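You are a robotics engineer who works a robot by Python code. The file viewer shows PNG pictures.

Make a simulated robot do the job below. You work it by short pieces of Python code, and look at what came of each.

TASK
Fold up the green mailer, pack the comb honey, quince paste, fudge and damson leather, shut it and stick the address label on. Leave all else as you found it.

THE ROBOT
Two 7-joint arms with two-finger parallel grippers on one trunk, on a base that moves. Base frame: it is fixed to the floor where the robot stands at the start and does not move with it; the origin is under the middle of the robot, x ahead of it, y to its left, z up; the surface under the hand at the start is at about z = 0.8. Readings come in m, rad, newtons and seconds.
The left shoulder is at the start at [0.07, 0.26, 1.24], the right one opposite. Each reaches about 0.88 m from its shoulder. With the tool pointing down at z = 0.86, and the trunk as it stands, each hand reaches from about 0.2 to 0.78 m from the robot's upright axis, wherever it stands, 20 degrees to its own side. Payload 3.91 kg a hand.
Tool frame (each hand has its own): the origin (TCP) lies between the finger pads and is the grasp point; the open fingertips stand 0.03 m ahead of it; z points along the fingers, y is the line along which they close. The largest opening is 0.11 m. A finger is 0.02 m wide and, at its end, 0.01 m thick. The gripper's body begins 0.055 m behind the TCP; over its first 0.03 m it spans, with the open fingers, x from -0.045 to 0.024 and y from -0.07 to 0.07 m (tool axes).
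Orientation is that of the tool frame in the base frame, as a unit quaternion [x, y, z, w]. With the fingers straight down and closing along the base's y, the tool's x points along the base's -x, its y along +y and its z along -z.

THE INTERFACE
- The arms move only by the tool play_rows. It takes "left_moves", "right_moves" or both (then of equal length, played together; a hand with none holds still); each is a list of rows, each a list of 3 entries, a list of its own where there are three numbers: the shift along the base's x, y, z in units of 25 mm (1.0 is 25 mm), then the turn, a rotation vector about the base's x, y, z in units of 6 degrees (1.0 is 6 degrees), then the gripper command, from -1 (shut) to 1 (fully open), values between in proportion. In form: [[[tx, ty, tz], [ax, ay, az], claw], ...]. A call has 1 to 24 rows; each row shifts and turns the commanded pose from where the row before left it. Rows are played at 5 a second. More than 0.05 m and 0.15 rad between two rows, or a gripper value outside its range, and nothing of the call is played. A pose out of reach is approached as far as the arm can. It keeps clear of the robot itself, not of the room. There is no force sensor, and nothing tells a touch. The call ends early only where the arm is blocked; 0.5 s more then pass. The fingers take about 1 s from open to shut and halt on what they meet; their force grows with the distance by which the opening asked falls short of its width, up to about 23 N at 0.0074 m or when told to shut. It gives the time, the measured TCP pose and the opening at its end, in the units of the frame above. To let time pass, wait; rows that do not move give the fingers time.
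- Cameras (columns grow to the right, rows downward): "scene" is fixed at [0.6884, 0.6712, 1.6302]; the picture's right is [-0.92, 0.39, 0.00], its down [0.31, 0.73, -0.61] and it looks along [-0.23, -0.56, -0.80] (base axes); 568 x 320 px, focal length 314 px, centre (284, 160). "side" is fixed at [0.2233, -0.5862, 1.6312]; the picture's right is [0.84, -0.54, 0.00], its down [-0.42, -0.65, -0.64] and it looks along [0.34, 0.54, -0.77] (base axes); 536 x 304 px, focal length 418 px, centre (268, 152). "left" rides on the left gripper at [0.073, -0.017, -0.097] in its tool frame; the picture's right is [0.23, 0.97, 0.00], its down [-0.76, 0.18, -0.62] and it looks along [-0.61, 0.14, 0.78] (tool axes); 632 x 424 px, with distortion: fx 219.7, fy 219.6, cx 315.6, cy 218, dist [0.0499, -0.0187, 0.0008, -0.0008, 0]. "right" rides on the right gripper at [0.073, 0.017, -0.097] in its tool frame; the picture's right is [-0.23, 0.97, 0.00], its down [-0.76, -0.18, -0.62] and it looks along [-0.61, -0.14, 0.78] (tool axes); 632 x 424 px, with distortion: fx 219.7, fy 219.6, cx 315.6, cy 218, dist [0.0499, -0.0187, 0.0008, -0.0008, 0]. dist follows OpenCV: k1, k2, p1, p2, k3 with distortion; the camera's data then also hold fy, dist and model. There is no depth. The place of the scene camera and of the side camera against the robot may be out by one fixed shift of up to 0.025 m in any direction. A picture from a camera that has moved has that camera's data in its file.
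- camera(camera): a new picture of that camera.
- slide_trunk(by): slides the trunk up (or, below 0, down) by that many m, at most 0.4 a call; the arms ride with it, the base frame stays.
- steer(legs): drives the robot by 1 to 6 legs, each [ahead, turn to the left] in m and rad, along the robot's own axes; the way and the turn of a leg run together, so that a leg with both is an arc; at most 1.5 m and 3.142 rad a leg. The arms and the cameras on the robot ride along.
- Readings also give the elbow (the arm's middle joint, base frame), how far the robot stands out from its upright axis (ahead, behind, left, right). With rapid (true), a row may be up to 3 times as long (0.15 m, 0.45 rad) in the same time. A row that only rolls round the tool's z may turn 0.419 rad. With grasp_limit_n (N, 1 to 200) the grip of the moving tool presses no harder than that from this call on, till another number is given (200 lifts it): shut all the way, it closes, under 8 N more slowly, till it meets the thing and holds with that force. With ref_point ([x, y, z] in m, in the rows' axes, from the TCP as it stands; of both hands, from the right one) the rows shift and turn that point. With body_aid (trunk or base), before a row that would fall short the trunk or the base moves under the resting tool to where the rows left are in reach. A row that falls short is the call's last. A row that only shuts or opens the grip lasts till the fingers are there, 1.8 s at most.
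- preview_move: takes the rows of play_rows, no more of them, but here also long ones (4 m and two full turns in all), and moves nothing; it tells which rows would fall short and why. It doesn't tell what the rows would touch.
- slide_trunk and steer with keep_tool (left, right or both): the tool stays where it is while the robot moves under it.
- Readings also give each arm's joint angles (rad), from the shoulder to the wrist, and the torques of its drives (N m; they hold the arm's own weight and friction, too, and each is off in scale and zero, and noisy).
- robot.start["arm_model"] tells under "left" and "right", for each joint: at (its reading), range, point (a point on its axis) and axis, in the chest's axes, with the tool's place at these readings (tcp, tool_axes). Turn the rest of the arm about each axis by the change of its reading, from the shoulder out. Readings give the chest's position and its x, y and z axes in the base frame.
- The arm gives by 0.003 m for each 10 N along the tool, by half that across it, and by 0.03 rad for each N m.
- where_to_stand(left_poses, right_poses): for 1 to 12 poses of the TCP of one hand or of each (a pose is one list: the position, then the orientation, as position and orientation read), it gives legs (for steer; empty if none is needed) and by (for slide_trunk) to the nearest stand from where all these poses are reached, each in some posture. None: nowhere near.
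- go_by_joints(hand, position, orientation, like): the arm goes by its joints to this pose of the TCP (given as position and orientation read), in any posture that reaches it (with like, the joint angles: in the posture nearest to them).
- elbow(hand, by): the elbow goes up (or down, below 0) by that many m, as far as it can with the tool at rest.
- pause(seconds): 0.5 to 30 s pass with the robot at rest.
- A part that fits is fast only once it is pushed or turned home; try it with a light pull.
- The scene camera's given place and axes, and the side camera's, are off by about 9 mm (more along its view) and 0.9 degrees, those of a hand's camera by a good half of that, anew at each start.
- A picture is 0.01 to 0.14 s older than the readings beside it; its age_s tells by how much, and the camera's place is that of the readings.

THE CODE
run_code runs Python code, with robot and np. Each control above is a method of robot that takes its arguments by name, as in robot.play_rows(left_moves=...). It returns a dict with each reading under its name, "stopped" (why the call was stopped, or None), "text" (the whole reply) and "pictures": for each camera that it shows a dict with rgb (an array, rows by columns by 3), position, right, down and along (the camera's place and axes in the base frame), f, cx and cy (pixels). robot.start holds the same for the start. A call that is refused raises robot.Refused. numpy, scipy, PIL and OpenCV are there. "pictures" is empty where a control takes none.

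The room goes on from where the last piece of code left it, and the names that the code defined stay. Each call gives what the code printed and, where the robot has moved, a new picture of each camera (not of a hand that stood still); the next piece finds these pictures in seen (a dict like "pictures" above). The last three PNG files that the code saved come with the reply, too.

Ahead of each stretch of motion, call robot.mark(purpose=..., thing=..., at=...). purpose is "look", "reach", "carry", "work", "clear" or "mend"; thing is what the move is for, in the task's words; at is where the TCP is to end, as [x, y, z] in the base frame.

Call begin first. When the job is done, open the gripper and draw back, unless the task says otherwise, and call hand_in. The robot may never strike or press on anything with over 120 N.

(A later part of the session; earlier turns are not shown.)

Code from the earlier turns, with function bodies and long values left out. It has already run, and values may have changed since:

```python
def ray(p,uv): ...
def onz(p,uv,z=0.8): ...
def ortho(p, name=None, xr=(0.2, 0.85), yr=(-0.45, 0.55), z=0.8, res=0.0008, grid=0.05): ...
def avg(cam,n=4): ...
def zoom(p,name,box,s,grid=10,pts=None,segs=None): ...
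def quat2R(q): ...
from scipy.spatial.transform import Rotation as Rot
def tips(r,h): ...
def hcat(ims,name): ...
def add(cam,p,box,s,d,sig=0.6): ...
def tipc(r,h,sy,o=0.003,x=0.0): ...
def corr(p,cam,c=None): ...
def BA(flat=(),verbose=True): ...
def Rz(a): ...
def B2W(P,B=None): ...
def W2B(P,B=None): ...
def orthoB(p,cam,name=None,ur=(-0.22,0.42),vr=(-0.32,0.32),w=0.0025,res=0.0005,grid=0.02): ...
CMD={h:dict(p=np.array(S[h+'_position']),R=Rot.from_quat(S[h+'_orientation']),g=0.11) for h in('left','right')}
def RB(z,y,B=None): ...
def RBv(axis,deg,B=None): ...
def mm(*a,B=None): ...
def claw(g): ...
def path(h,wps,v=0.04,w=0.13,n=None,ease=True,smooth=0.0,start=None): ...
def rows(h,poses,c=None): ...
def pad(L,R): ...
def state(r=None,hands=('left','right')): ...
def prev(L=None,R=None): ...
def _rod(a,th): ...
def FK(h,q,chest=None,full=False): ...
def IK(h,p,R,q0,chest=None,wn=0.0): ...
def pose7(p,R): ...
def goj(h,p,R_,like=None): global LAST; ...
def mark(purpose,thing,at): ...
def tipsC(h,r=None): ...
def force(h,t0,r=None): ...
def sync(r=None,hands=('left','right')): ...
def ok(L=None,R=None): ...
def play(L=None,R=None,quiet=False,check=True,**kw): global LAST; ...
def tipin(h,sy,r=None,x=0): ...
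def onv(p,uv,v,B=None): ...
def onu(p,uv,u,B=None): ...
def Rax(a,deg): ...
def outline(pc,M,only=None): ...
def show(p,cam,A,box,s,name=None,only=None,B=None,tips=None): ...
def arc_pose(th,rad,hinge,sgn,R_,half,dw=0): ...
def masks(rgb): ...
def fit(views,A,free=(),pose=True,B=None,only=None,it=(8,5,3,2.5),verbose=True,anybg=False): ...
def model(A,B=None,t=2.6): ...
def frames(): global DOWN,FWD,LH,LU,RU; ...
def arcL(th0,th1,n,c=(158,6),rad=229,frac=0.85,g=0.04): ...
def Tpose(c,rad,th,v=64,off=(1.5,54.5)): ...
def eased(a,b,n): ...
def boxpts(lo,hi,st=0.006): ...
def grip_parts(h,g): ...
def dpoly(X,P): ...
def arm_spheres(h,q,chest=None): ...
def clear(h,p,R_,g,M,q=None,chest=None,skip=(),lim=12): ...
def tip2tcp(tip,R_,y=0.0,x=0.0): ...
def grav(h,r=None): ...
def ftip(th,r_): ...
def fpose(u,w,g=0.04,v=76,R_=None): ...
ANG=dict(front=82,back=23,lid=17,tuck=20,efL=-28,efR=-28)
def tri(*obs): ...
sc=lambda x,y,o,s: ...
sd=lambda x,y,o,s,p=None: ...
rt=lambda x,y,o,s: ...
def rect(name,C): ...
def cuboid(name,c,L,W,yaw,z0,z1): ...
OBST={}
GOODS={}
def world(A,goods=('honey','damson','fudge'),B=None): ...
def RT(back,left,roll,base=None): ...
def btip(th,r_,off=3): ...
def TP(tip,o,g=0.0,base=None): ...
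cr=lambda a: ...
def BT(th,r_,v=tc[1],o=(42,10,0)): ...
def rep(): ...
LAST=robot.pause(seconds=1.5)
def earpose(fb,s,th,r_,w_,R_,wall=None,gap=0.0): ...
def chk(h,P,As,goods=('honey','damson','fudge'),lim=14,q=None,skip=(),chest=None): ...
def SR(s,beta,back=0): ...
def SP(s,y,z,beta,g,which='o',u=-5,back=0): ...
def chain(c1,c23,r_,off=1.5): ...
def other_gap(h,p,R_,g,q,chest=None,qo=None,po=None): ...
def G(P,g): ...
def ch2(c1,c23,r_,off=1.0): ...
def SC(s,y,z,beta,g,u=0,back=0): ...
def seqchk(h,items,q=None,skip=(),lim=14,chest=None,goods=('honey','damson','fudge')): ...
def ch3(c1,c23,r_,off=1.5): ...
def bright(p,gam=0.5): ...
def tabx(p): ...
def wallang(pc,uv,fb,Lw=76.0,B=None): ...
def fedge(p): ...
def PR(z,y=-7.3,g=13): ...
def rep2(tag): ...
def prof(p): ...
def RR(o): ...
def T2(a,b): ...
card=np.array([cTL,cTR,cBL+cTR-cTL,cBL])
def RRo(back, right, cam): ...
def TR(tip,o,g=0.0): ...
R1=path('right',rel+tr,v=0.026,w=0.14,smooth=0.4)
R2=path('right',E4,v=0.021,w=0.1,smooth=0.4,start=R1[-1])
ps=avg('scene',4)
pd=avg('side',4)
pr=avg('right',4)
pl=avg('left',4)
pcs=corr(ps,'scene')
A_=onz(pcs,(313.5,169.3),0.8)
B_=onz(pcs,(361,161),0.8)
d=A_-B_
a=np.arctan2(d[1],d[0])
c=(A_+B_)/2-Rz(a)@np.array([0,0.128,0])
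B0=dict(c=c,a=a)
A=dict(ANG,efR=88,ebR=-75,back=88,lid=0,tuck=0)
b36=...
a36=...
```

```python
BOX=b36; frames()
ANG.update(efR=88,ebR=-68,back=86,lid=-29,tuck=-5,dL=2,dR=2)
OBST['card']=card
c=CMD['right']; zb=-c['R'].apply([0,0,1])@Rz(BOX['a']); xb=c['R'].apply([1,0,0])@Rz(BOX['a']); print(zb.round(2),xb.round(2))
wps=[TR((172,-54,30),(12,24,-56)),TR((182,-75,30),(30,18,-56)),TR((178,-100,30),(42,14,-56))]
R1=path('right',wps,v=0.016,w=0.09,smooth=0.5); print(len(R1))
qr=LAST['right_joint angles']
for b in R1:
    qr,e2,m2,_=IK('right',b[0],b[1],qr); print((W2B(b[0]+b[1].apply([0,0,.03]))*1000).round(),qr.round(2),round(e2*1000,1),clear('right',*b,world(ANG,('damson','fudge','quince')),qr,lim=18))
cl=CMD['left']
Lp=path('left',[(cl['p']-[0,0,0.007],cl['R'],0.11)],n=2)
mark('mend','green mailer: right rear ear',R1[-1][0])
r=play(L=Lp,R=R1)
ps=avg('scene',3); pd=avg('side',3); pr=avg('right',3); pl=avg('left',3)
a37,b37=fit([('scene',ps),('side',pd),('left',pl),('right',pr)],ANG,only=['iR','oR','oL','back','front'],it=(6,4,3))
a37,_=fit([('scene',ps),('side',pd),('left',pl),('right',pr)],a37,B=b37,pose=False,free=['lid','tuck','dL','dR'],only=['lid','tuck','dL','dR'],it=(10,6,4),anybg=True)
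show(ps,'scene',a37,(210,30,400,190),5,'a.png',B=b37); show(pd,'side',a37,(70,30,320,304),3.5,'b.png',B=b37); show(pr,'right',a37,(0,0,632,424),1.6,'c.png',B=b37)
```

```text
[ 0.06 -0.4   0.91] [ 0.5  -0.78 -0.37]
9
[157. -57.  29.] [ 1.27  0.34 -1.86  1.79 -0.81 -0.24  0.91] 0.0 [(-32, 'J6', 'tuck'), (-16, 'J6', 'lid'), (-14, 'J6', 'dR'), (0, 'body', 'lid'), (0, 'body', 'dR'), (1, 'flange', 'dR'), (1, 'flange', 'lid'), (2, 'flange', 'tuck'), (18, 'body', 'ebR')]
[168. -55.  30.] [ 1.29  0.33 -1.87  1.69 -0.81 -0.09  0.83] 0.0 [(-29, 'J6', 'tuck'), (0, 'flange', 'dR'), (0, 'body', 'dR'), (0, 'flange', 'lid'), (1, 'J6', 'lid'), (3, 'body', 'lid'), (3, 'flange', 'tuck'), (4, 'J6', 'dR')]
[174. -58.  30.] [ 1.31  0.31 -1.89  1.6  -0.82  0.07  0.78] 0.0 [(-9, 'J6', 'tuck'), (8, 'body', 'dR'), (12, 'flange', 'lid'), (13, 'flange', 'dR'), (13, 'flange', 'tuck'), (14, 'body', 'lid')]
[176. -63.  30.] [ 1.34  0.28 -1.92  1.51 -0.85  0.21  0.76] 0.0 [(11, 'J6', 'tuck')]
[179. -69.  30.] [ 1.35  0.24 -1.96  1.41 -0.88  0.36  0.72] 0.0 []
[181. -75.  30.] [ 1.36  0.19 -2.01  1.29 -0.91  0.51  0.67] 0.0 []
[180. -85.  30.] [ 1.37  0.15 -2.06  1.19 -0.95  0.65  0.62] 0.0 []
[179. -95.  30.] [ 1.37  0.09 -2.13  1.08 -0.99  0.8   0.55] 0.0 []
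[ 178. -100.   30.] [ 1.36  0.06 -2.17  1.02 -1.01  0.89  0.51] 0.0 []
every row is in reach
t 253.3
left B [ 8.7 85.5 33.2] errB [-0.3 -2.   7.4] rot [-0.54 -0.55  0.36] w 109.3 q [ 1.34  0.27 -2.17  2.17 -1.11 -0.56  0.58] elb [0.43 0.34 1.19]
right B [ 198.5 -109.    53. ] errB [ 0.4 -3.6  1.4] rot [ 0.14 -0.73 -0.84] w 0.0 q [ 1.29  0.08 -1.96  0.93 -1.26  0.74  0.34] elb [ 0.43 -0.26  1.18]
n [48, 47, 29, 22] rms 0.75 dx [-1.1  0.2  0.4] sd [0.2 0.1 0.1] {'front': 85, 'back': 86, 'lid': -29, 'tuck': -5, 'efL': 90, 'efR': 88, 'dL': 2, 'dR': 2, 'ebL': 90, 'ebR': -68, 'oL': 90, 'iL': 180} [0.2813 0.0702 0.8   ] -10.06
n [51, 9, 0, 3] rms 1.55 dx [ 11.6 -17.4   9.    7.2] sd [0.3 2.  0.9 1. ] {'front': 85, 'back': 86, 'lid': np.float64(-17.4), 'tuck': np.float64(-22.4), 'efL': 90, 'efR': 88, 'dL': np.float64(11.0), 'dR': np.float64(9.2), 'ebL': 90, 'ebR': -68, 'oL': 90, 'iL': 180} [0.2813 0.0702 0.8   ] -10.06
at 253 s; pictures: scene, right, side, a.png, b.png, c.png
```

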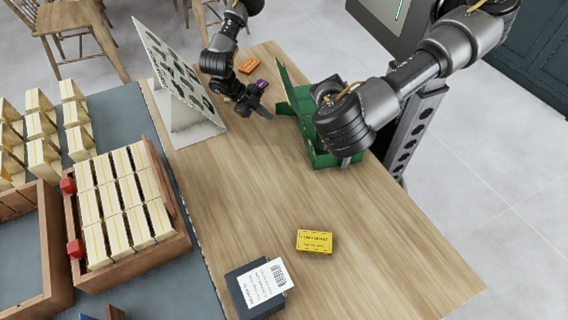

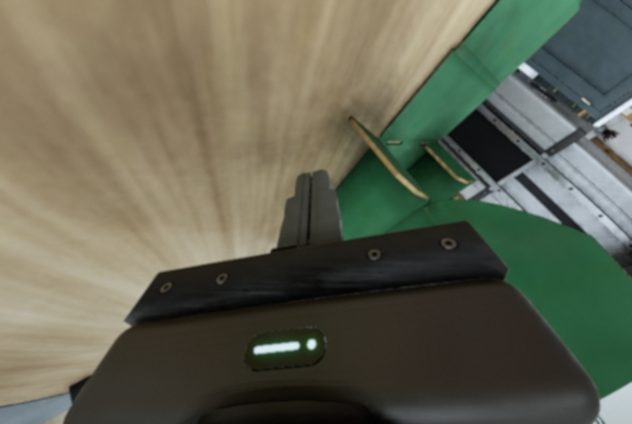

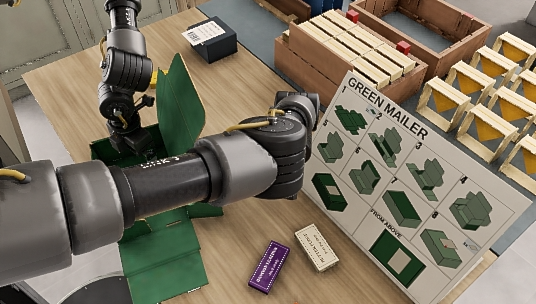

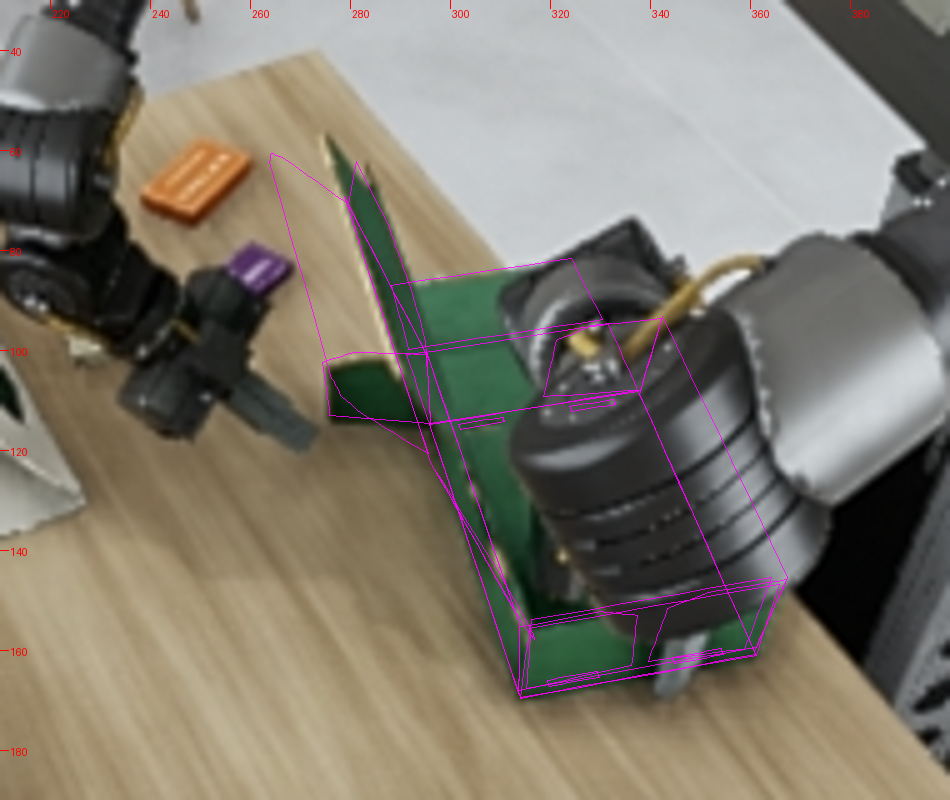

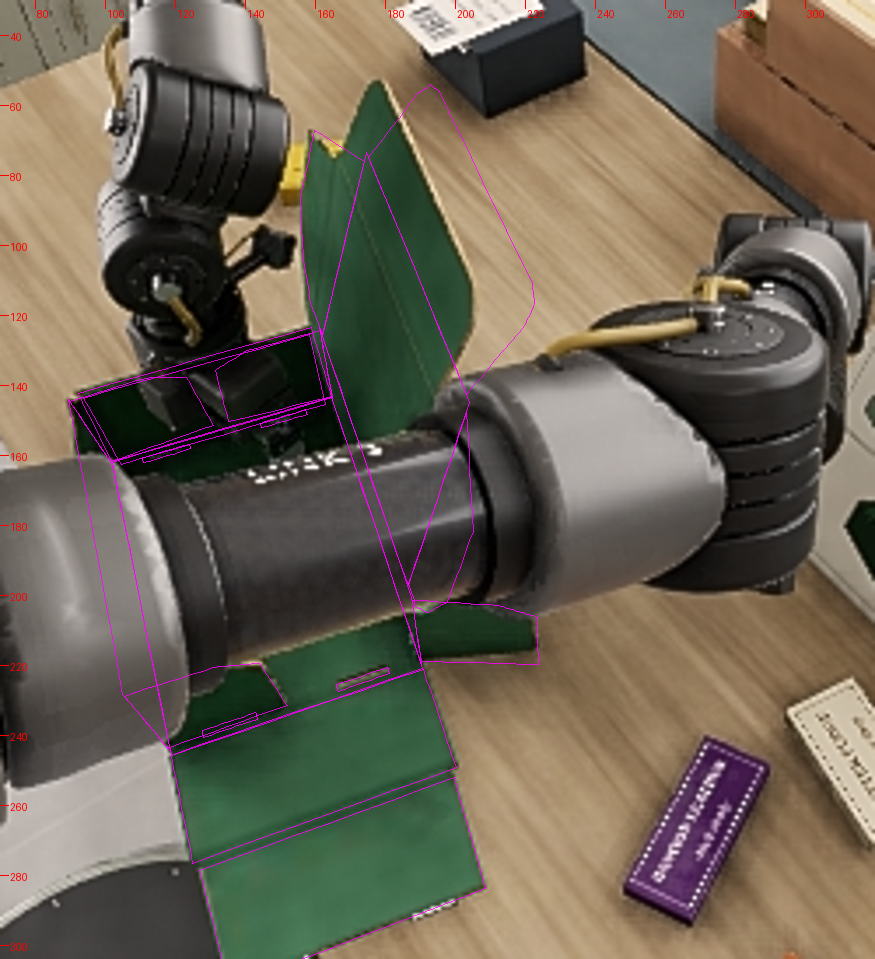

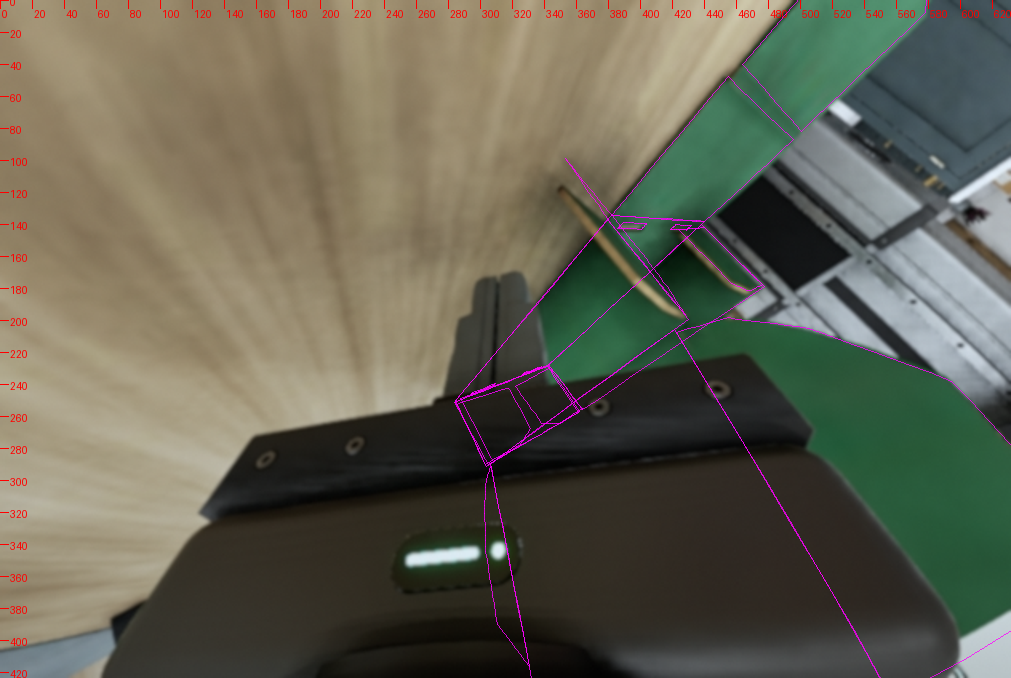

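```python
BOX=b37; frames()
A=dict(ANG,lid=-11,tuck=-2,ebR=-75,dL=3,dR=3)
a38,_=fit([('scene',ps),('side',pd),('right',pr)],A,pose=False,free=['lid','tuck','dL','dR'],only=['lid','tuck','dL','dR'],it=(5,3,2.5),anybg=True)
ANG.update(a38)
show(pd,'side',ANG,(70,30,320,304),3.5,'b.png'); show(pr,'right',ANG,(300,80,500,240),4,'c.png')
TH4=[-84,-60,-35,-8,25,58,90,115,140,161]
OR4=[(42,3,-70),(42,10,-75),(37,21,-80),(27,30,-85),(14,34,-88),(3,32,-88),(-6,29,-88),(-13,26,-88),(-19,24,-88),(-22,23,-88)]
E4=[earpose(1,-1,t,52,26,RRo(*o)) for t,o in zip(TH4,OR4)]
qr=LAST['right_joint angles']; ql=LAST['left_joint angles']
for t,b in zip(TH4,E4):
    qr,e2,m2,_=IK('right',b[0],b[1],qr); tt=max(t,-75)
    nn=np.array([np.cos(np.radians(t)),-np.sin(np.radians(t)),0]); bb=-b[1].apply([0,0,1])@Rz(BOX['a'])
    print(t,(W2B(b[0]+b[1].apply([0,0,.03]))*1000).round(),'lean',round(bb@nn,2),qr.round(2),'gap',other_gap('right',*b,qr),clear('right',*b,world(dict(ANG,ebR=tt),('damson','fudge','quince')),qr,lim=16,skip=[('f+','ebR'),('f-','ebR')]))
```

```text
n [19, 56, 5] rms 0.51 dx [ 0.2 -9.9 -1.3 14. ] sd [0.2 0.9 0.7 0.9] {'front': 85, 'back': 86, 'lid': np.float64(-10.8), 'tuck': np.float64(-11.9), 'efL': 90, 'efR': 88, 'dL': np.float64(1.7), 'dR': np.float64(17.0), 'ebL': 90, 'ebR': -75, 'oL': 90, 'iL': 180} [0.2813 0.0702 0.8   ] -10.06
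-84 [ 136. -115.   22.] lean 0.03 [ 1.37  0.04 -2.18  1.16 -1.05  0.77  0.95] gap 158 [(15, 'f-', 'table')]
-60 [ 134. -138.   22.] lean 0.22 [ 1.36  0.18 -2.12  1.28 -1.    0.7   0.97] gap 181 [(14, 'f-', 'table')]
-35 [ 122. -159.   23.] lean 0.33 [ 1.31  0.41 -2.    1.52 -0.9   0.5   1.  ] gap 195 [(15, 'f-', 'table')]
-8 [  98. -173.   25.] lean 0.39 [ 1.2   0.64 -1.87  1.81 -0.8   0.2   1.05] gap 200 []
25 [  71. -175.   27.] lean 0.45 [ 1.01  0.78 -1.72  2.07 -0.73 -0.18  1.08] gap 195 []
58 [  45. -161.   29.] lean 0.48 [ 0.91  0.75 -1.69  2.25 -0.72 -0.59  1.15] gap 177 [(13, 'body', 'dR')]
90 [  31. -133.   30.] lean 0.48 [ 0.95  0.58 -1.83  2.32 -0.74 -0.95  1.35] gap 149 [(0, 'body', 'dR')]
115 [  31. -112.   30.] lean 0.48 [ 1.12  0.28 -2.06  2.31 -0.95 -1.15  1.88] gap 122 [(9, 'body', 'dR')]
140 [ 41. -91.  29.] lean 0.5 [ 1.3  -0.14 -2.33  2.26 -1.26 -1.17  2.67] gap 81 [(4, 'body', 'efR'), (10, 'body', 'dR')]
161 [ 57. -77.  28.] lean 0.47 [ 1.32 -0.2  -2.34  2.2  -1.31 -1.14  2.74] gap 61 [(0, 'body', 'efR'), (5, 'body', 'dR'), (15, 'body', 'lid')]
at 253 s; pictures: b.png, c.png
```

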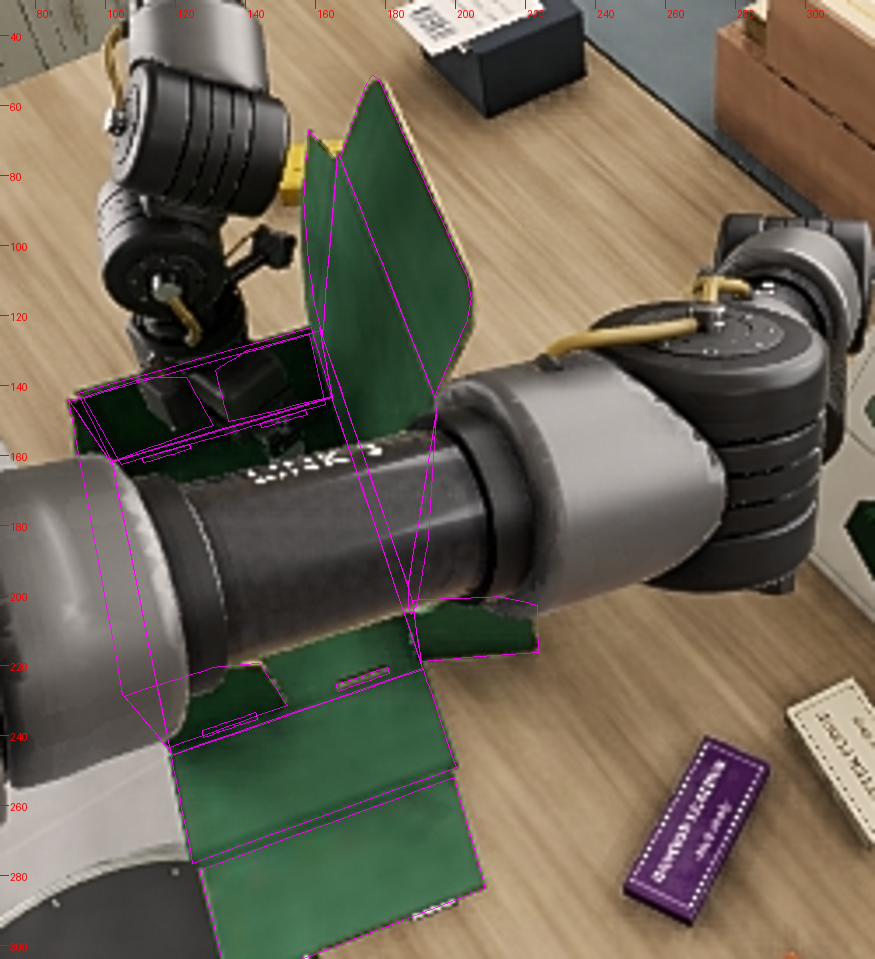

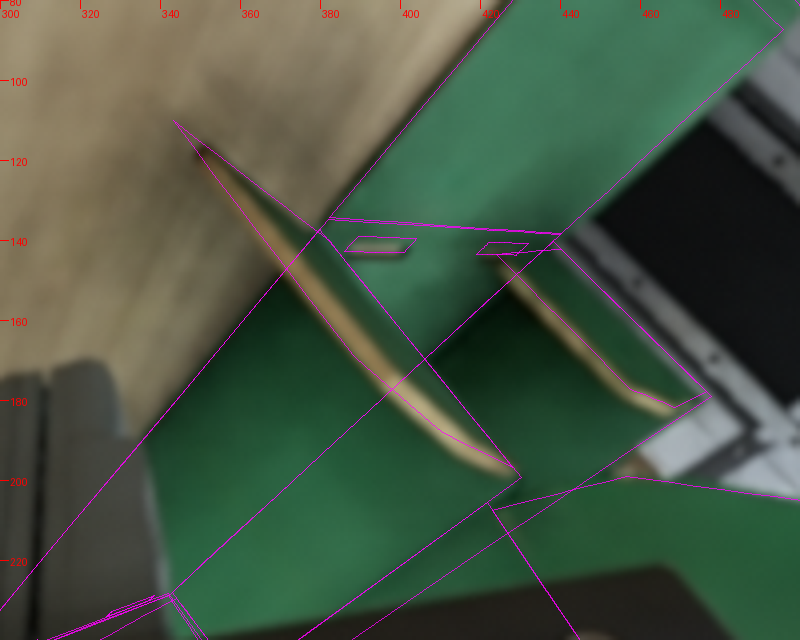

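```python
def minclear(h,b,M,skip=(),q=None):
    c_=clear(h,*b,M,q,skip=skip,lim=40); return min([x[0] for x in c_]) if c_ else 40
for t,ws,bks,rts in[(58,(26,34),(-4,3,10),(32,38,44)),(90,(26,34,42),(-16,-10,-4),(30,36,42)),(115,(34,42,48),(-22,-16,-10),(22,28,34)),(140,(38,44,50),(-26,-21,-16),(14,20,26)),(161,(38,44,50),(-28,-23,-18),(12,18,24))]:
    M={k:v for k,v in model(dict(ANG,ebR=t)).items() if k in('lid','dR','efR','back','front','ebR')}; res=[]
    for w_ in ws:
        for bk in bks:
            for rt in rts:
                for cam in(-88,-70):
                    b=earpose(1,-1,t,53,w_,RRo(bk,rt,cam)); res.append((minclear('right',b,M,[('f+','ebR'),('f-','ebR'),('f+','table'),('f-','table'),('f+','back'),('f-','back')]),w_,bk,rt,cam))
    print(t,sorted(res,reverse=True)[:7])
```

```text
58 [(29, 34, -4, 44, -88), (26, 34, -4, 38, -88), (24, 34, 10, 44, -70), (23, 34, 3, 44, -70), (23, 34, 3, 44, -88), (22, 26, -4, 32, -88), (21, 34, -4, 44, -70)]
90 [(23, 42, -16, 42, -70), (22, 34, -16, 42, -70), (21, 34, -16, 42, -88), (21, 34, -16, 36, -70), (21, 26, -16, 42, -70), (21, 26, -16, 42, -88), (21, 26, -16, 36, -70)]
115 [(19, 48, -16, 22, -70), (18, 48, -22, 22, -70), (18, 42, -16, 22, -70), (17, 48, -22, 34, -88), (17, 48, -22, 28, -70), (17, 48, -22, 28, -88), (17, 48, -22, 22, -88)]
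140 [(27, 50, -21, 14, -70), (25, 50, -21, 14, -88), (23, 50, -21, 20, -70), (21, 50, -21, 20, -88), (21, 44, -21, 14, -70), (20, 50, -16, 14, -70), (20, 50, -21, 26, -70)]
161 [(19, 50, -23, 12, -88), (19, 50, -28, 12, -88), (18, 50, -28, 12, -70), (18, 44, -23, 12, -88), (17, 50, -23, 18, -70), (17, 50, -23, 12, -70), (16, 44, -23, 12, -70)]
at 253 s; pictures: none, as the robot has not moved
```

```python
TH4=[-88,-60,-35,-8,25,58,90,115,140,161]
OR4=[(42,0,-68),(42,9,-72),(37,21,-76),(27,31,-78),(12,38,-78),(-4,39,-76),(-15,34,-72),(-17,24,-68),(-20,16,-66),(-22,13,-66)]
W4=[27,27,27,28,30,33,38,46,49,49]
E4=[earpose(1,-1,t,53,w_,RRo(*o)) for t,o,w_ in zip(TH4,OR4,W4)]
R2=path('right',E4,v=0.019,w=0.1,smooth=0.4); print(len(R2))
qr=LAST['right_joint angles']
for t,b in zip(TH4,E4):
    qr,e2,m2,_=IK('right',b[0],b[1],qr); tt=max(t,-75)
    print(t,(W2B(b[0]+b[1].apply([0,0,.03]))*1000).round(),qr.round(2),round(e2*1000,1),'gap',other_gap('right',*b,qr),clear('right',*b,world(dict(ANG,ebR=tt),('damson','fudge','quince')),qr,lim=18,skip=[('f+','ebR'),('f-','ebR')] if t>-80 else []))
assert ok(None,R2)
Ra=path('right',E4[:5],v=0.017,w=0.1,smooth=0.4)
mark('work','green mailer: right rear ear',E4[-1][0])
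r=play(R=Ra)
ps=avg('scene',2); pr=avg('right',2)
show(ps,'scene',dict(ANG,ebR=25),(210,30,400,190),5,'a.png'); show(pr,'right',dict(ANG,ebR=25),(0,0,632,424),1.6,'c.png')
```

```text
24
-88 [ 136. -111.   23.] [ 1.38 -0.   -2.21  1.12 -1.08  0.8   0.93] 0.0 gap 152 [(12, 'f+', 'ebR'), (16, 'f-', 'table'), (17, 'f-', 'ebR')]
-60 [ 135. -138.   23.] [ 1.36  0.17 -2.13  1.27 -1.01  0.71  0.93] 0.0 gap 181 [(15, 'f-', 'table')]
-35 [ 122. -160.   24.] [ 1.31  0.41 -2.    1.53 -0.91  0.5   0.93] 0.0 gap 196 [(16, 'f-', 'table')]
-8 [  99. -174.   27.] [ 1.19  0.65 -1.86  1.81 -0.8   0.21  0.91] 0.0 gap 201 []
25 [  72. -176.   31.] [ 0.93  0.84 -1.64  2.09 -0.69 -0.19  0.82] 0.0 gap 197 []
58 [  45. -161.   36.] [ 0.62  0.85 -1.47  2.29 -0.54 -0.68  0.63] 0.0 gap 178 []
90 [  31. -134.   42.] [ 0.62  0.71 -1.68  2.37 -0.18 -1.14  0.36] 0.1 gap 148 []
115 [  31. -111.   50.] [ 0.1   0.43 -1.2   2.37  0.35 -1.55 -0.79] 0.1 gap 114 []
140 [ 43. -89.  52.] [ 0.34  0.35 -1.39  2.29  0.2  -1.75 -0.51] 0.1 gap 77 []
161 [ 59. -76.  51.] [ 0.33  0.28 -1.32  2.22  0.08 -1.79 -0.49] 0.1 gap 58 [(15, 'f-', 'back'), (16, 'body', 'lid')]
right hand would fall short: row 20, 21, 22, 23 (row 20: the arm can't take that pose from this posture; short by 0.004 m and 0.035 rad; another posture of the arm reaches the last pose; with body_aid the robot looks for a place from which the rows are in reach)
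Traceback (most recent call last):
  File "code129", line 11, in <module>
    assert ok(None,R2)
           ~~^^^^^^^^^
AssertionError
at 253 s; pictures: scene, side
```

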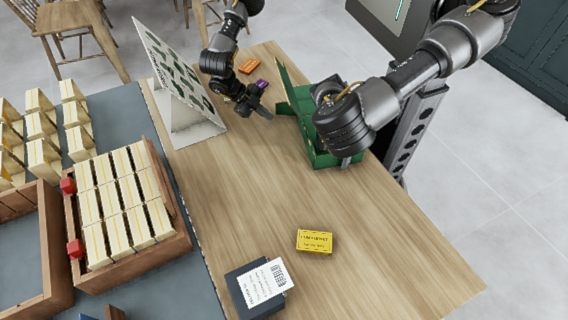

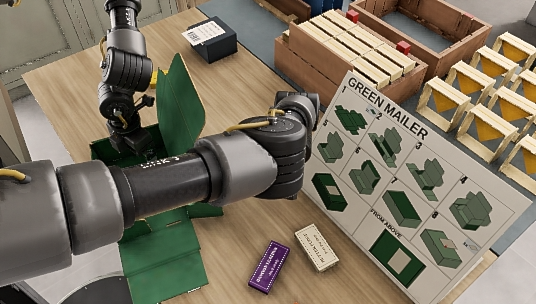

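```python
Bnow=BOX
def keyposes():
    E=[earpose(1,-1,t,53,w_,RRo(*o)) for t,o,w_ in zip(TH4,OR4,W4)]
    S=[SP(-1,161,13,2.5,110,'o'),SP(-1,160,0,2.5,110,'o'),SP(-1,119,66,2.5,72,'o'),SP(-1,46,65,43,54,'o'),SC(-1,88,12,33,3),SC(-1,58,70,15,3),SC(-1,7,94,0,3),SP(-1,4,71,68,110,'o'),SP(-1,4,67,13,54,'o'),SP(-1,4,15,0,27,'o'),SC(-1,-3,12,0,13,57,-22)]
    return E,S
for cx,cy,ya in[(0.36,0.125,2),(0.38,0.125,2),(0.37,0.11,10),(0.385,0.14,-4)]:
    BOX=dict(c=np.array([cx,cy,0.8]),a=np.radians(ya)); frames()
    E,S=keyposes(); qr=LAST['right_joint angles']; out=[]
    M={'card':card}; [M.update(GOODS[k]) for k in('damson','fudge')]
    for b in E+[TR((0,-190,35),(0,20,-40))]+S:
        qr,e2,m2,_=IK('right',b[0],b[1],qr); c_=clear('right',*b,M,qr,lim=40); c_=[x for x in c_ if x[2]!='table']
        out.append('%.2f%s%s'%(m2,'!' if e2>0.001 else '','/%d%s'%(c_[0][0],c_[0][2][:4]) if c_ else ''))
        if b is E[-1]: qe=qr
    ql,e,m,_=IK('left',*SP(1,4,0.3,-3,110,'o',-22,0)[:2],LAST['left_joint angles'])
    print(cx,cy,ya,' '.join(out),'| ear end',qe.round(2),'press',qr.round(2),'left',round(m,2))
BOX=Bnow; frames()
```

```text
0.36 0.125 2 0.00!/25card 0.00!/21card 0.06/16card 0.56 0.74 0.60 0.46 0.47 0.40 0.32 0.47 0.43 0.43 0.42 0.41 0.53 0.41 0.31 0.49 0.44 0.28 0.23 | ear end [ 1.39 -0.08 -2.03  1.86 -1.09 -0.73  1.46] press [ 1.39 -0.17 -2.16  1.78 -1.2  -0.65  0.38] left 0.37
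0.38 0.125 2 0.00!/13card 0.00!/4card 0.00!/7card 0.52/39card 0.73 0.66 0.51 0.52 0.43 0.36 0.53 0.44 0.44 0.44 0.46 0.58 0.47 0.33 0.55 0.46 0.29 0.27 | ear end [ 1.39 -0.05 -2.    1.81 -1.06 -0.7   1.36] press [ 1.38 -0.14 -2.13  1.72 -1.17 -0.63  0.29] left 0.38
0.37 0.11 10 0.00!/27card 0.00!/0card 0.00!/0card 0.35/21card 0.68 0.76 0.57 0.54 0.52 0.44 0.60 0.45 0.45 0.44 0.56 0.70 0.53 0.36 0.64 0.50 0.33 0.35 | ear end [ 1.36  0.03 -1.96  1.84 -0.99 -0.69  1.12] press [ 1.37 -0.06 -2.1   1.75 -1.12 -0.67  0.06] left 0.37
0.385 0.14 -4 0.00!/19card 0.00!/20card 0.15/11card 0.60 0.76 0.59 0.48 0.52 0.35 0.28 0.48 0.43 0.43 0.43 0.40 0.51 0.43 0.29 0.48 0.41 0.26 0.20 | ear end [ 1.4  -0.12 -2.02  1.78 -1.12 -0.69  1.55] press [ 1.39 -0.21 -2.15  1.69 -1.22 -0.59  0.45] left 0.39
at 253 s; pictures: none, as the robot has not moved
```

```python
for tail,wt in [([(-4,39,-76),(-11,35,-70),(-13,28,-60),(-15,24,-52),(-17,22,-48)],[33,38,44,47,47]),([(-4,39,-76),(-10,35,-76),(-11,28,-74),(-12,24,-72),(-13,22,-70)],[33,38,42,45,45])]:
    OR=OR4[:5]+tail; W=W4[:5]+wt
    E4=[earpose(1,-1,t,53,w_,RRo(*o)) for t,o,w_ in zip(TH4,OR,W)]
    qr=LAST['right_joint angles']
    for t,b in zip(TH4,E4):
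        qr,e2,m2,_=IK('right',b[0],b[1],qr)
        if t>50: print(t,qr.round(2),'gap',other_gap('right',*b,qr),clear('right',*b,world(dict(ANG,ebR=t)),qr,lim=14,skip=[('f+','ebR'),('f-','ebR')]))
    ok(None,path('right',E4,v=0.019,w=0.1,smooth=0.4))
```

```text
58 [ 0.62  0.85 -1.47  2.29 -0.54 -0.68  0.63] gap 178 []
90 [ 0.74  0.71 -1.73  2.36 -0.36 -1.03  0.55] gap 148 [(12, 'body', 'dR')]
115 [ 1.17  0.28 -2.08  2.37 -0.92 -1.16  1.43] gap 120 []
140 [ 1.35 -0.02 -2.22  2.31 -1.12 -1.08  1.79] gap 90 []
161 [ 1.39 -0.09 -2.23  2.26 -1.17 -1.02  1.8 ] gap 74 [(12, 'cam', 'dR'), (13, 'body', 'lid')]
every row is in reach
58 [ 0.62  0.85 -1.47  2.29 -0.54 -0.68  0.63] gap 178 []
90 [ 0.76  0.71 -1.73  2.36 -0.41 -1.    0.71] gap 148 [(10, 'body', 'dR')]
115 [ 1.13  0.35 -2.02  2.35 -0.88 -1.11  1.54] gap 122 [(4, 'body', 'dR')]
140 [ 1.3   0.1  -2.14  2.3  -1.04 -1.02  1.91] gap 93 [(6, 'body', 'dR')]
161 [ 1.34  0.05 -2.13  2.23 -1.06 -0.95  1.9 ] gap 78 [(1, 'body', 'lid'), (1, 'body', 'dR')]
every row is in reach
at 253 s; pictures: scene, side
```

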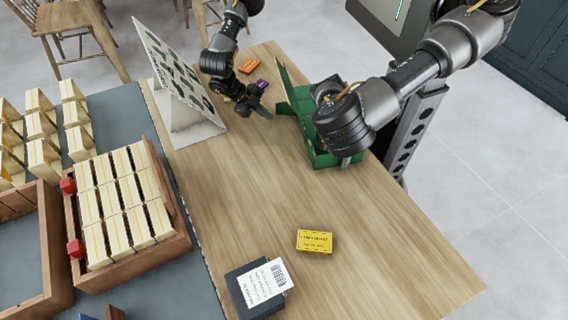

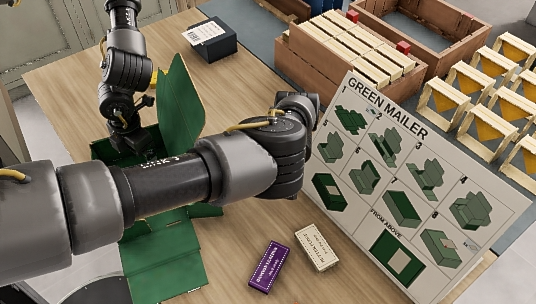

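```python
OR=OR4[:5]+[(-4,39,-76),(-11,35,-70),(-13,28,-60),(-15,24,-54),(-17,22,-51)]; W=W4[:5]+[33,38,44,47,47]
E4=[earpose(1,-1,t,53,w_,RRo(*o)) for t,o,w_ in zip(TH4,OR,W)]
Ra=path('right',E4[:5],v=0.017,w=0.1,smooth=0.4)
mark('work','green mailer: right rear ear',E4[-1][0])
r=play(R=Ra)
ps=avg('scene',2); pr=avg('right',2)
show(ps,'scene',dict(ANG,ebR=25),(210,30,400,190),5,'a.png'); show(pr,'right',dict(ANG,ebR=25),(0,0,632,424),1.6,'c.png')
```

```text
every row is in reach
t 256.6
left B [10.5 85.1 33.3] errB [-0.2 -2.1  7.5] rot [-0.47 -0.4   0.23] w 109.0 q [ 1.34  0.28 -2.18  2.17 -1.1  -0.56  0.57] elb [0.43 0.34 1.19]
right B [  78.  -196.3   55.1] errB [ 0.2 -2.1  1.2] rot [-0.13 -0.38 -0.86] w 0.0 q [ 1.    0.83 -1.76  2.1  -0.6  -0.21  0.83] elb [ 0.3  -0.52  1.14]
at 257 s; pictures: scene, right, side, a.png, c.png
```

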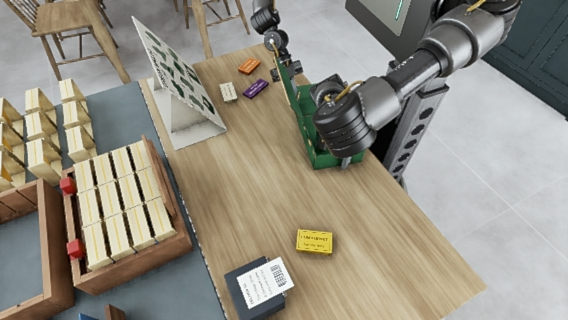

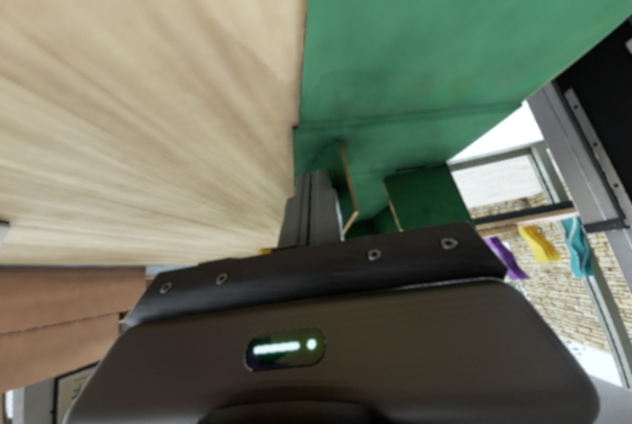

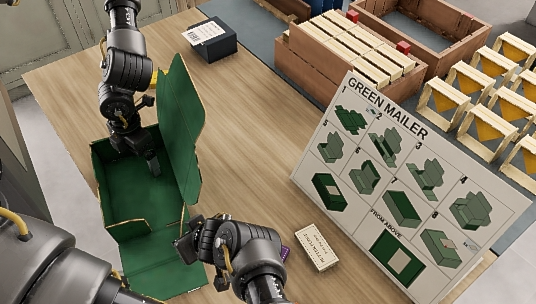

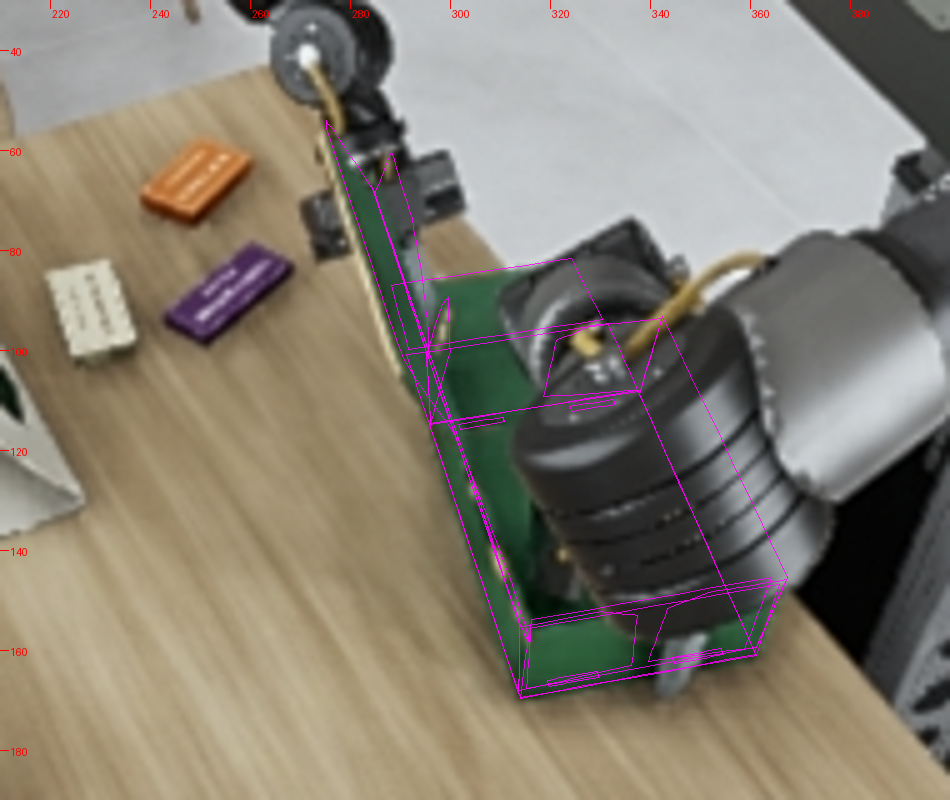

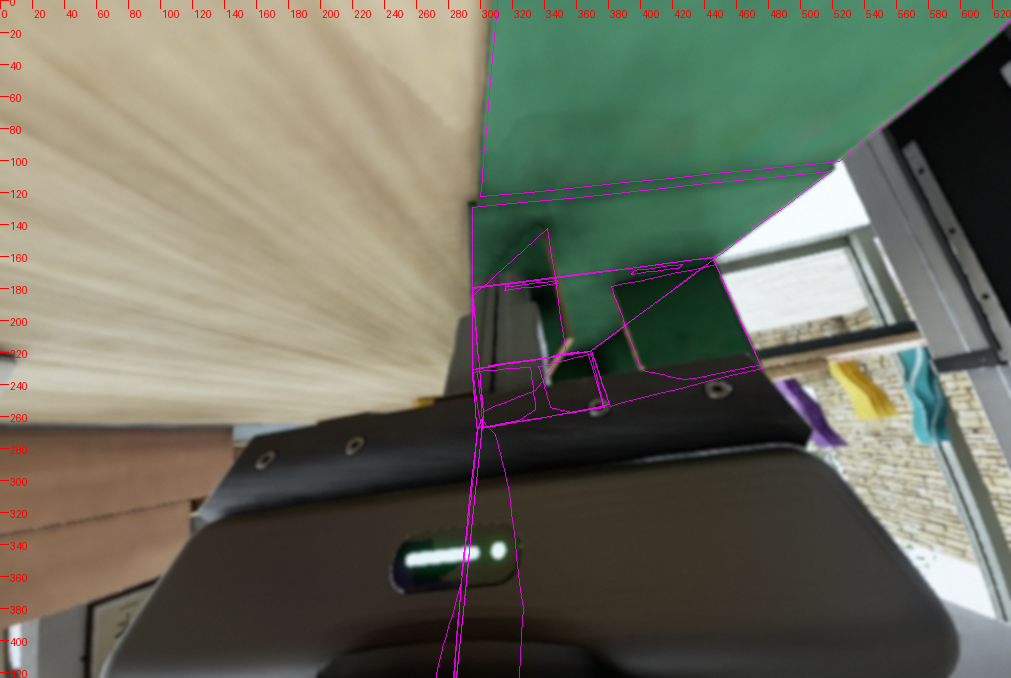

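```python
import inspect
state()
print(BOX); print(ANG)
for i,(p,R,g) in enumerate(E4):
    print(i, np.round(W2B(p),1), g)
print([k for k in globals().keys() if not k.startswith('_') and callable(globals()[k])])
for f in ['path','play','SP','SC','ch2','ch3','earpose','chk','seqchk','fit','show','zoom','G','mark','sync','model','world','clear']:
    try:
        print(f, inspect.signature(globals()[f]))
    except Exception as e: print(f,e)
```

```text
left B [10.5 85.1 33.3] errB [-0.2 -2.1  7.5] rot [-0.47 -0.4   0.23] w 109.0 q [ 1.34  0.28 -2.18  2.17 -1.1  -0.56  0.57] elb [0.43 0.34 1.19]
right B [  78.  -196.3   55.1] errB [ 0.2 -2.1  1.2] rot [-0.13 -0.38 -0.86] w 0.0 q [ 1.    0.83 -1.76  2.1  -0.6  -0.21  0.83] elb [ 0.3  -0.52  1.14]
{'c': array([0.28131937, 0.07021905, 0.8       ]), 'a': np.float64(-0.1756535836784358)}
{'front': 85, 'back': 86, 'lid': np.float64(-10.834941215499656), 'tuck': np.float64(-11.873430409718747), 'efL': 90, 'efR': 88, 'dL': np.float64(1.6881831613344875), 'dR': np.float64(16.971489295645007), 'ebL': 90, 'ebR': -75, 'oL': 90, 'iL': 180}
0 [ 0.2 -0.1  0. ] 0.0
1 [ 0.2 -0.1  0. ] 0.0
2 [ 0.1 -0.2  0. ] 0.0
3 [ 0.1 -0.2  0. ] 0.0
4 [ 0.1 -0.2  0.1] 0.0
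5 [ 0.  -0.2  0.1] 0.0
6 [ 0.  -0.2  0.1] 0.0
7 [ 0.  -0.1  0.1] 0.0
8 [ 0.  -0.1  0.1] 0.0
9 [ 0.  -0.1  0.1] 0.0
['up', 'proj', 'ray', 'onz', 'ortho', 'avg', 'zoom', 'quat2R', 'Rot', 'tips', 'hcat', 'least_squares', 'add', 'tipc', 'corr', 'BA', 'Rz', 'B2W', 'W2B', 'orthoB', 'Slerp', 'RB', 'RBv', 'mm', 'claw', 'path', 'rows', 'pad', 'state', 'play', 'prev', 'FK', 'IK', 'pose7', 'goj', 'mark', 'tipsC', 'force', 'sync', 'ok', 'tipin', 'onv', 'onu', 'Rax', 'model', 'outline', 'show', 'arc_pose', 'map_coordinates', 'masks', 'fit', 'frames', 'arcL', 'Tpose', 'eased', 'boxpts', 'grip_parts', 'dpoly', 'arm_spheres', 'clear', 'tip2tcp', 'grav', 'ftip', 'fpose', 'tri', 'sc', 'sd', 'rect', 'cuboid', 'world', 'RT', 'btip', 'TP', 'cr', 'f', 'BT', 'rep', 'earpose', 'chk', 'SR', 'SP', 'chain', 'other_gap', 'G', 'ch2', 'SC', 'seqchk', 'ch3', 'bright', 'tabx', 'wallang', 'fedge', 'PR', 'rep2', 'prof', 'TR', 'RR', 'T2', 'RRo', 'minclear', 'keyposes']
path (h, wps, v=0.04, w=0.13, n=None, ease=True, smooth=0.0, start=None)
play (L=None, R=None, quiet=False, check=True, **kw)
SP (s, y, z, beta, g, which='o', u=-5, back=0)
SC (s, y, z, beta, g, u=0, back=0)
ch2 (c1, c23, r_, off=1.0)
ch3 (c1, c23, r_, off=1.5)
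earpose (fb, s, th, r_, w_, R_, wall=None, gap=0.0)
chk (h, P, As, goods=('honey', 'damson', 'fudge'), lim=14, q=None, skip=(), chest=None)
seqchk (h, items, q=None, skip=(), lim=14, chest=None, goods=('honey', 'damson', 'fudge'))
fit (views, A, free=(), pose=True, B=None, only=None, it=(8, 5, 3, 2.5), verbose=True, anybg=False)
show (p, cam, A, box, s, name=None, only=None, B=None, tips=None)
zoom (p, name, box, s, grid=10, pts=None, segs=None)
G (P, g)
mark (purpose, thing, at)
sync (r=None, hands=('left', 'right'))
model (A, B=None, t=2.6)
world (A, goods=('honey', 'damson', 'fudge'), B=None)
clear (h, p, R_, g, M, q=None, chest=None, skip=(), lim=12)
at 257 s; pictures: none, as the robot has not moved
```

```python
for i,(p,R,g) in enumerate(E4):
    print(i, np.round(np.array(W2B(p))*1000,1), g)
print(seen.keys())
from PIL import Image
for c in ['scene','side','right']:
    p=robot.camera(camera=c)['pictures'][c]
    im=Image.fromarray(p['rgb']); im=im.resize((im.width*2,im.height*2),Image.LANCZOS); im.save(f'/tmp/c_{c}.png')
```

```text
0 [ 156.2 -111.4   45.5] 0.0
1 [ 155.2 -141.6   45.3] 0.0
2 [ 140.1 -168.7   46.6] 0.0
3 [ 112.9 -188.    49.7] 0.0
4 [  77.8 -194.2   53.9] 0.0
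5 [  42.7 -180.2   58.9] 0.0
6 [  24.9 -150.7   65.7] 0.0
7 [  24.5 -124.6   73.4] 0.0
8 [ 36.1 -99.5  76.2] 0.0
9 [ 48.3 -87.1  75.4] 0.0
dict_keys(['scene', 'right', 'left', 'side'])
at 257 s; pictures: c_scene.png, c_side.png, c_right.png
```

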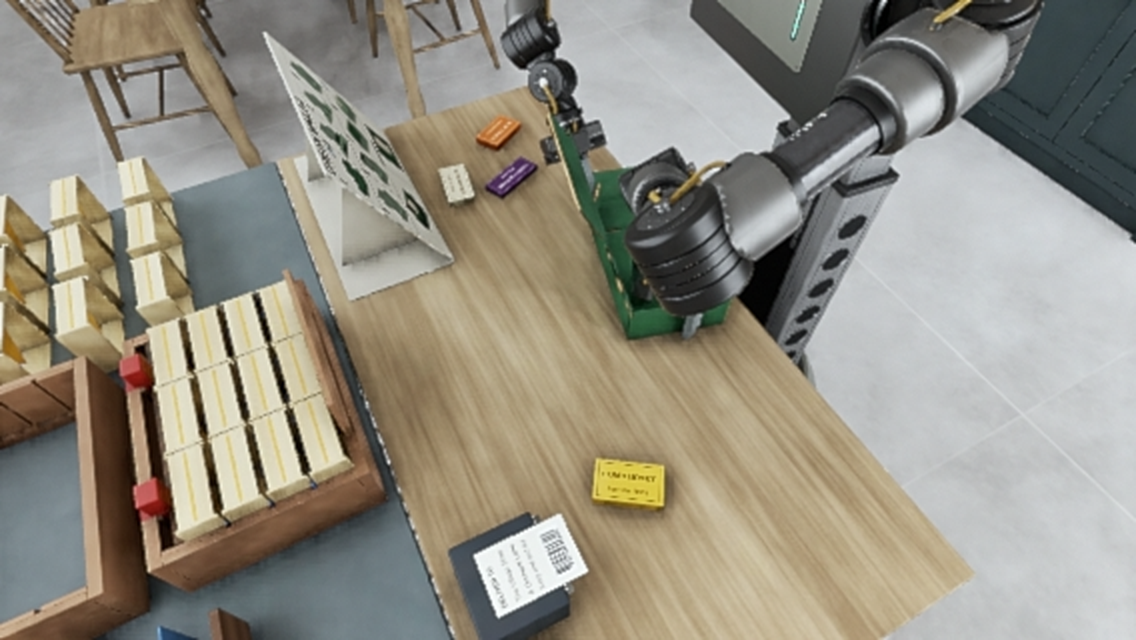

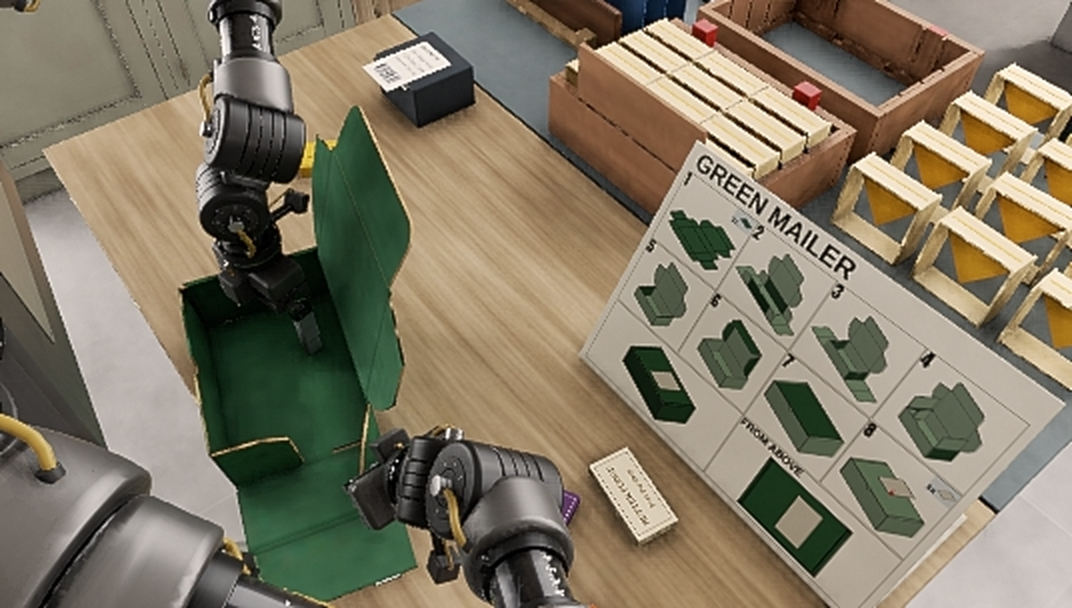

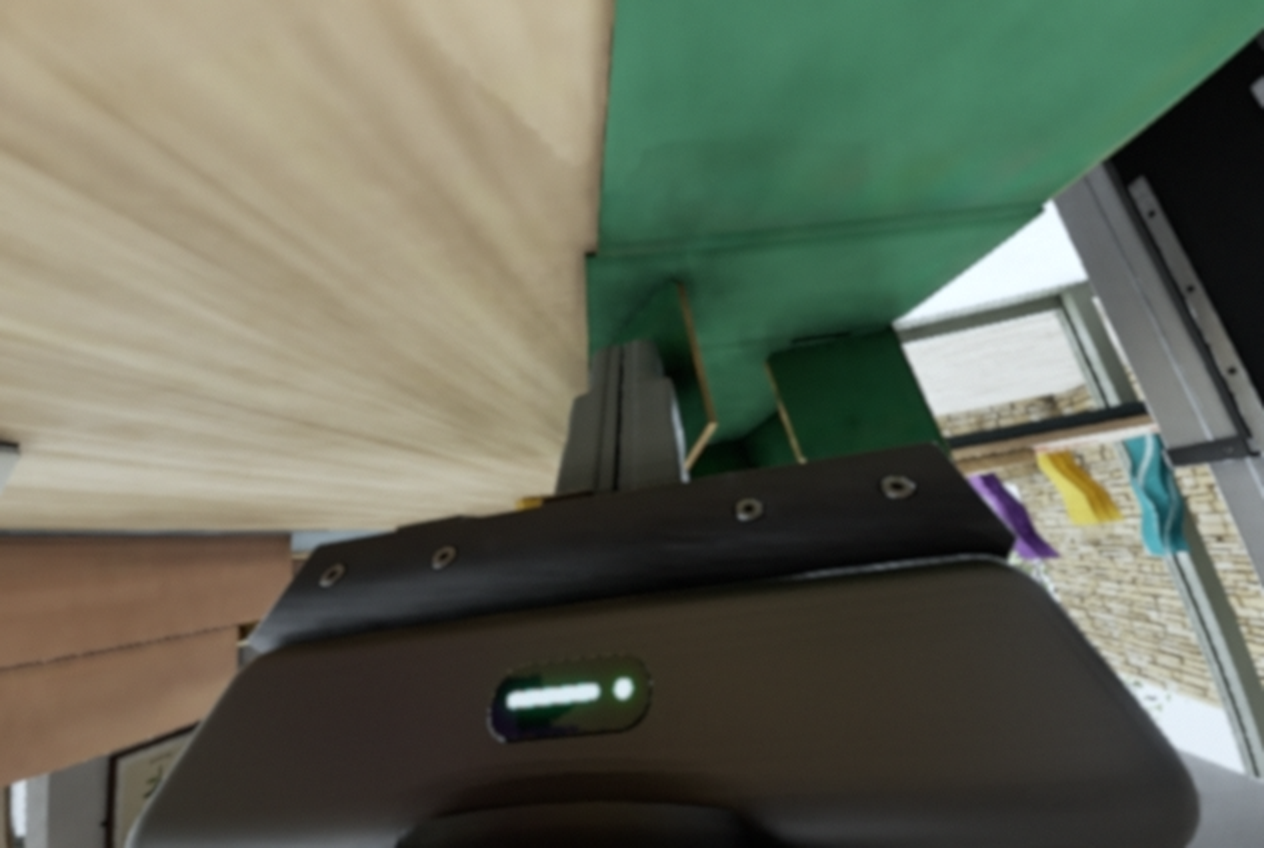

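```python
mark('work','green mailer: right rear ear',E4[-1][0])
P=path('right',E4[5:],v=0.019,w=0.1,smooth=0.4)
print(len(P))
r=play(R=P+[P[-1]]*3)
```

```text
11
every row is in reach
t 259.4
left B [10.5 85.1 33.2] errB [-0.2 -2.1  7.4] rot [-0.58 -0.44  0.23] w 109.4 q [ 1.34  0.28 -2.17  2.17 -1.11 -0.56  0.57] elb [0.43 0.34 1.19]
right B [ 47.4 -90.9  76.1] errB [-0.9 -3.9  0.7] rot [ 0.51 -0.57 -0.62] w 0.0 q [ 1.4  -0.13 -2.28  2.27 -1.18 -1.05  1.94] elb [ 0.43 -0.19  1.21]
at 259 s; pictures: scene, right, side
```

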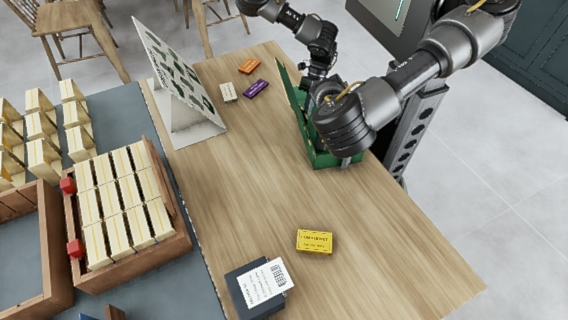

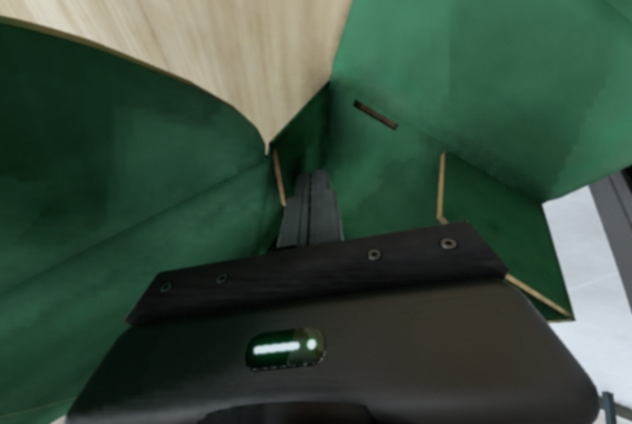

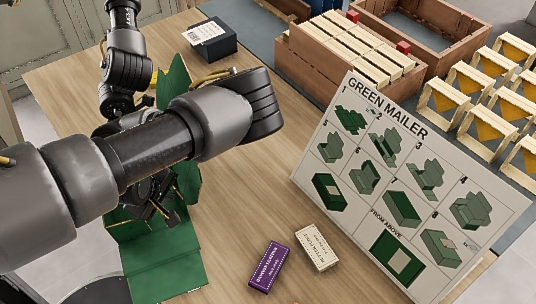

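```python
for i,(p,R_,g) in enumerate(E4): print(i,(W2B(p+R_.apply([0,0,.03]))*1000).round(),(R_.apply([0,0,1])@Rz(BOX['a'])).round(2),(R_.apply([1,0,0])@Rz(BOX['a'])).round(2))
```

```text
0 [ 136. -111.   23.] [-0.67 -0.   -0.74] [ 0.28 -0.93 -0.25]
1 [ 135. -138.   23.] [-0.67  0.12 -0.73] [ 0.23 -0.91 -0.35]
2 [ 122. -160.   24.] [-0.6   0.29 -0.75] [ 0.19 -0.85 -0.48]
3 [  99. -174.   27.] [-0.45  0.46 -0.76] [ 0.19 -0.79 -0.58]
4 [  72. -176.   31.] [-0.21  0.6  -0.77] [ 0.2  -0.74 -0.64]
5 [  45. -161.   36.] [ 0.07  0.63 -0.78] [ 0.24 -0.76 -0.6 ]
6 [  31. -134.   42.] [ 0.19  0.56 -0.8 ] [ 0.34 -0.81 -0.49]
7 [  31. -111.   48.] [ 0.22  0.46 -0.86] [ 0.49 -0.82 -0.31]
8 [ 44. -88.  50.] [ 0.26  0.39 -0.88] [ 0.57 -0.8  -0.19]
9 [ 57. -76.  49.] [ 0.29  0.36 -0.89] [ 0.6  -0.79 -0.12]
at 259 s; pictures: none, as the robot has not moved
```

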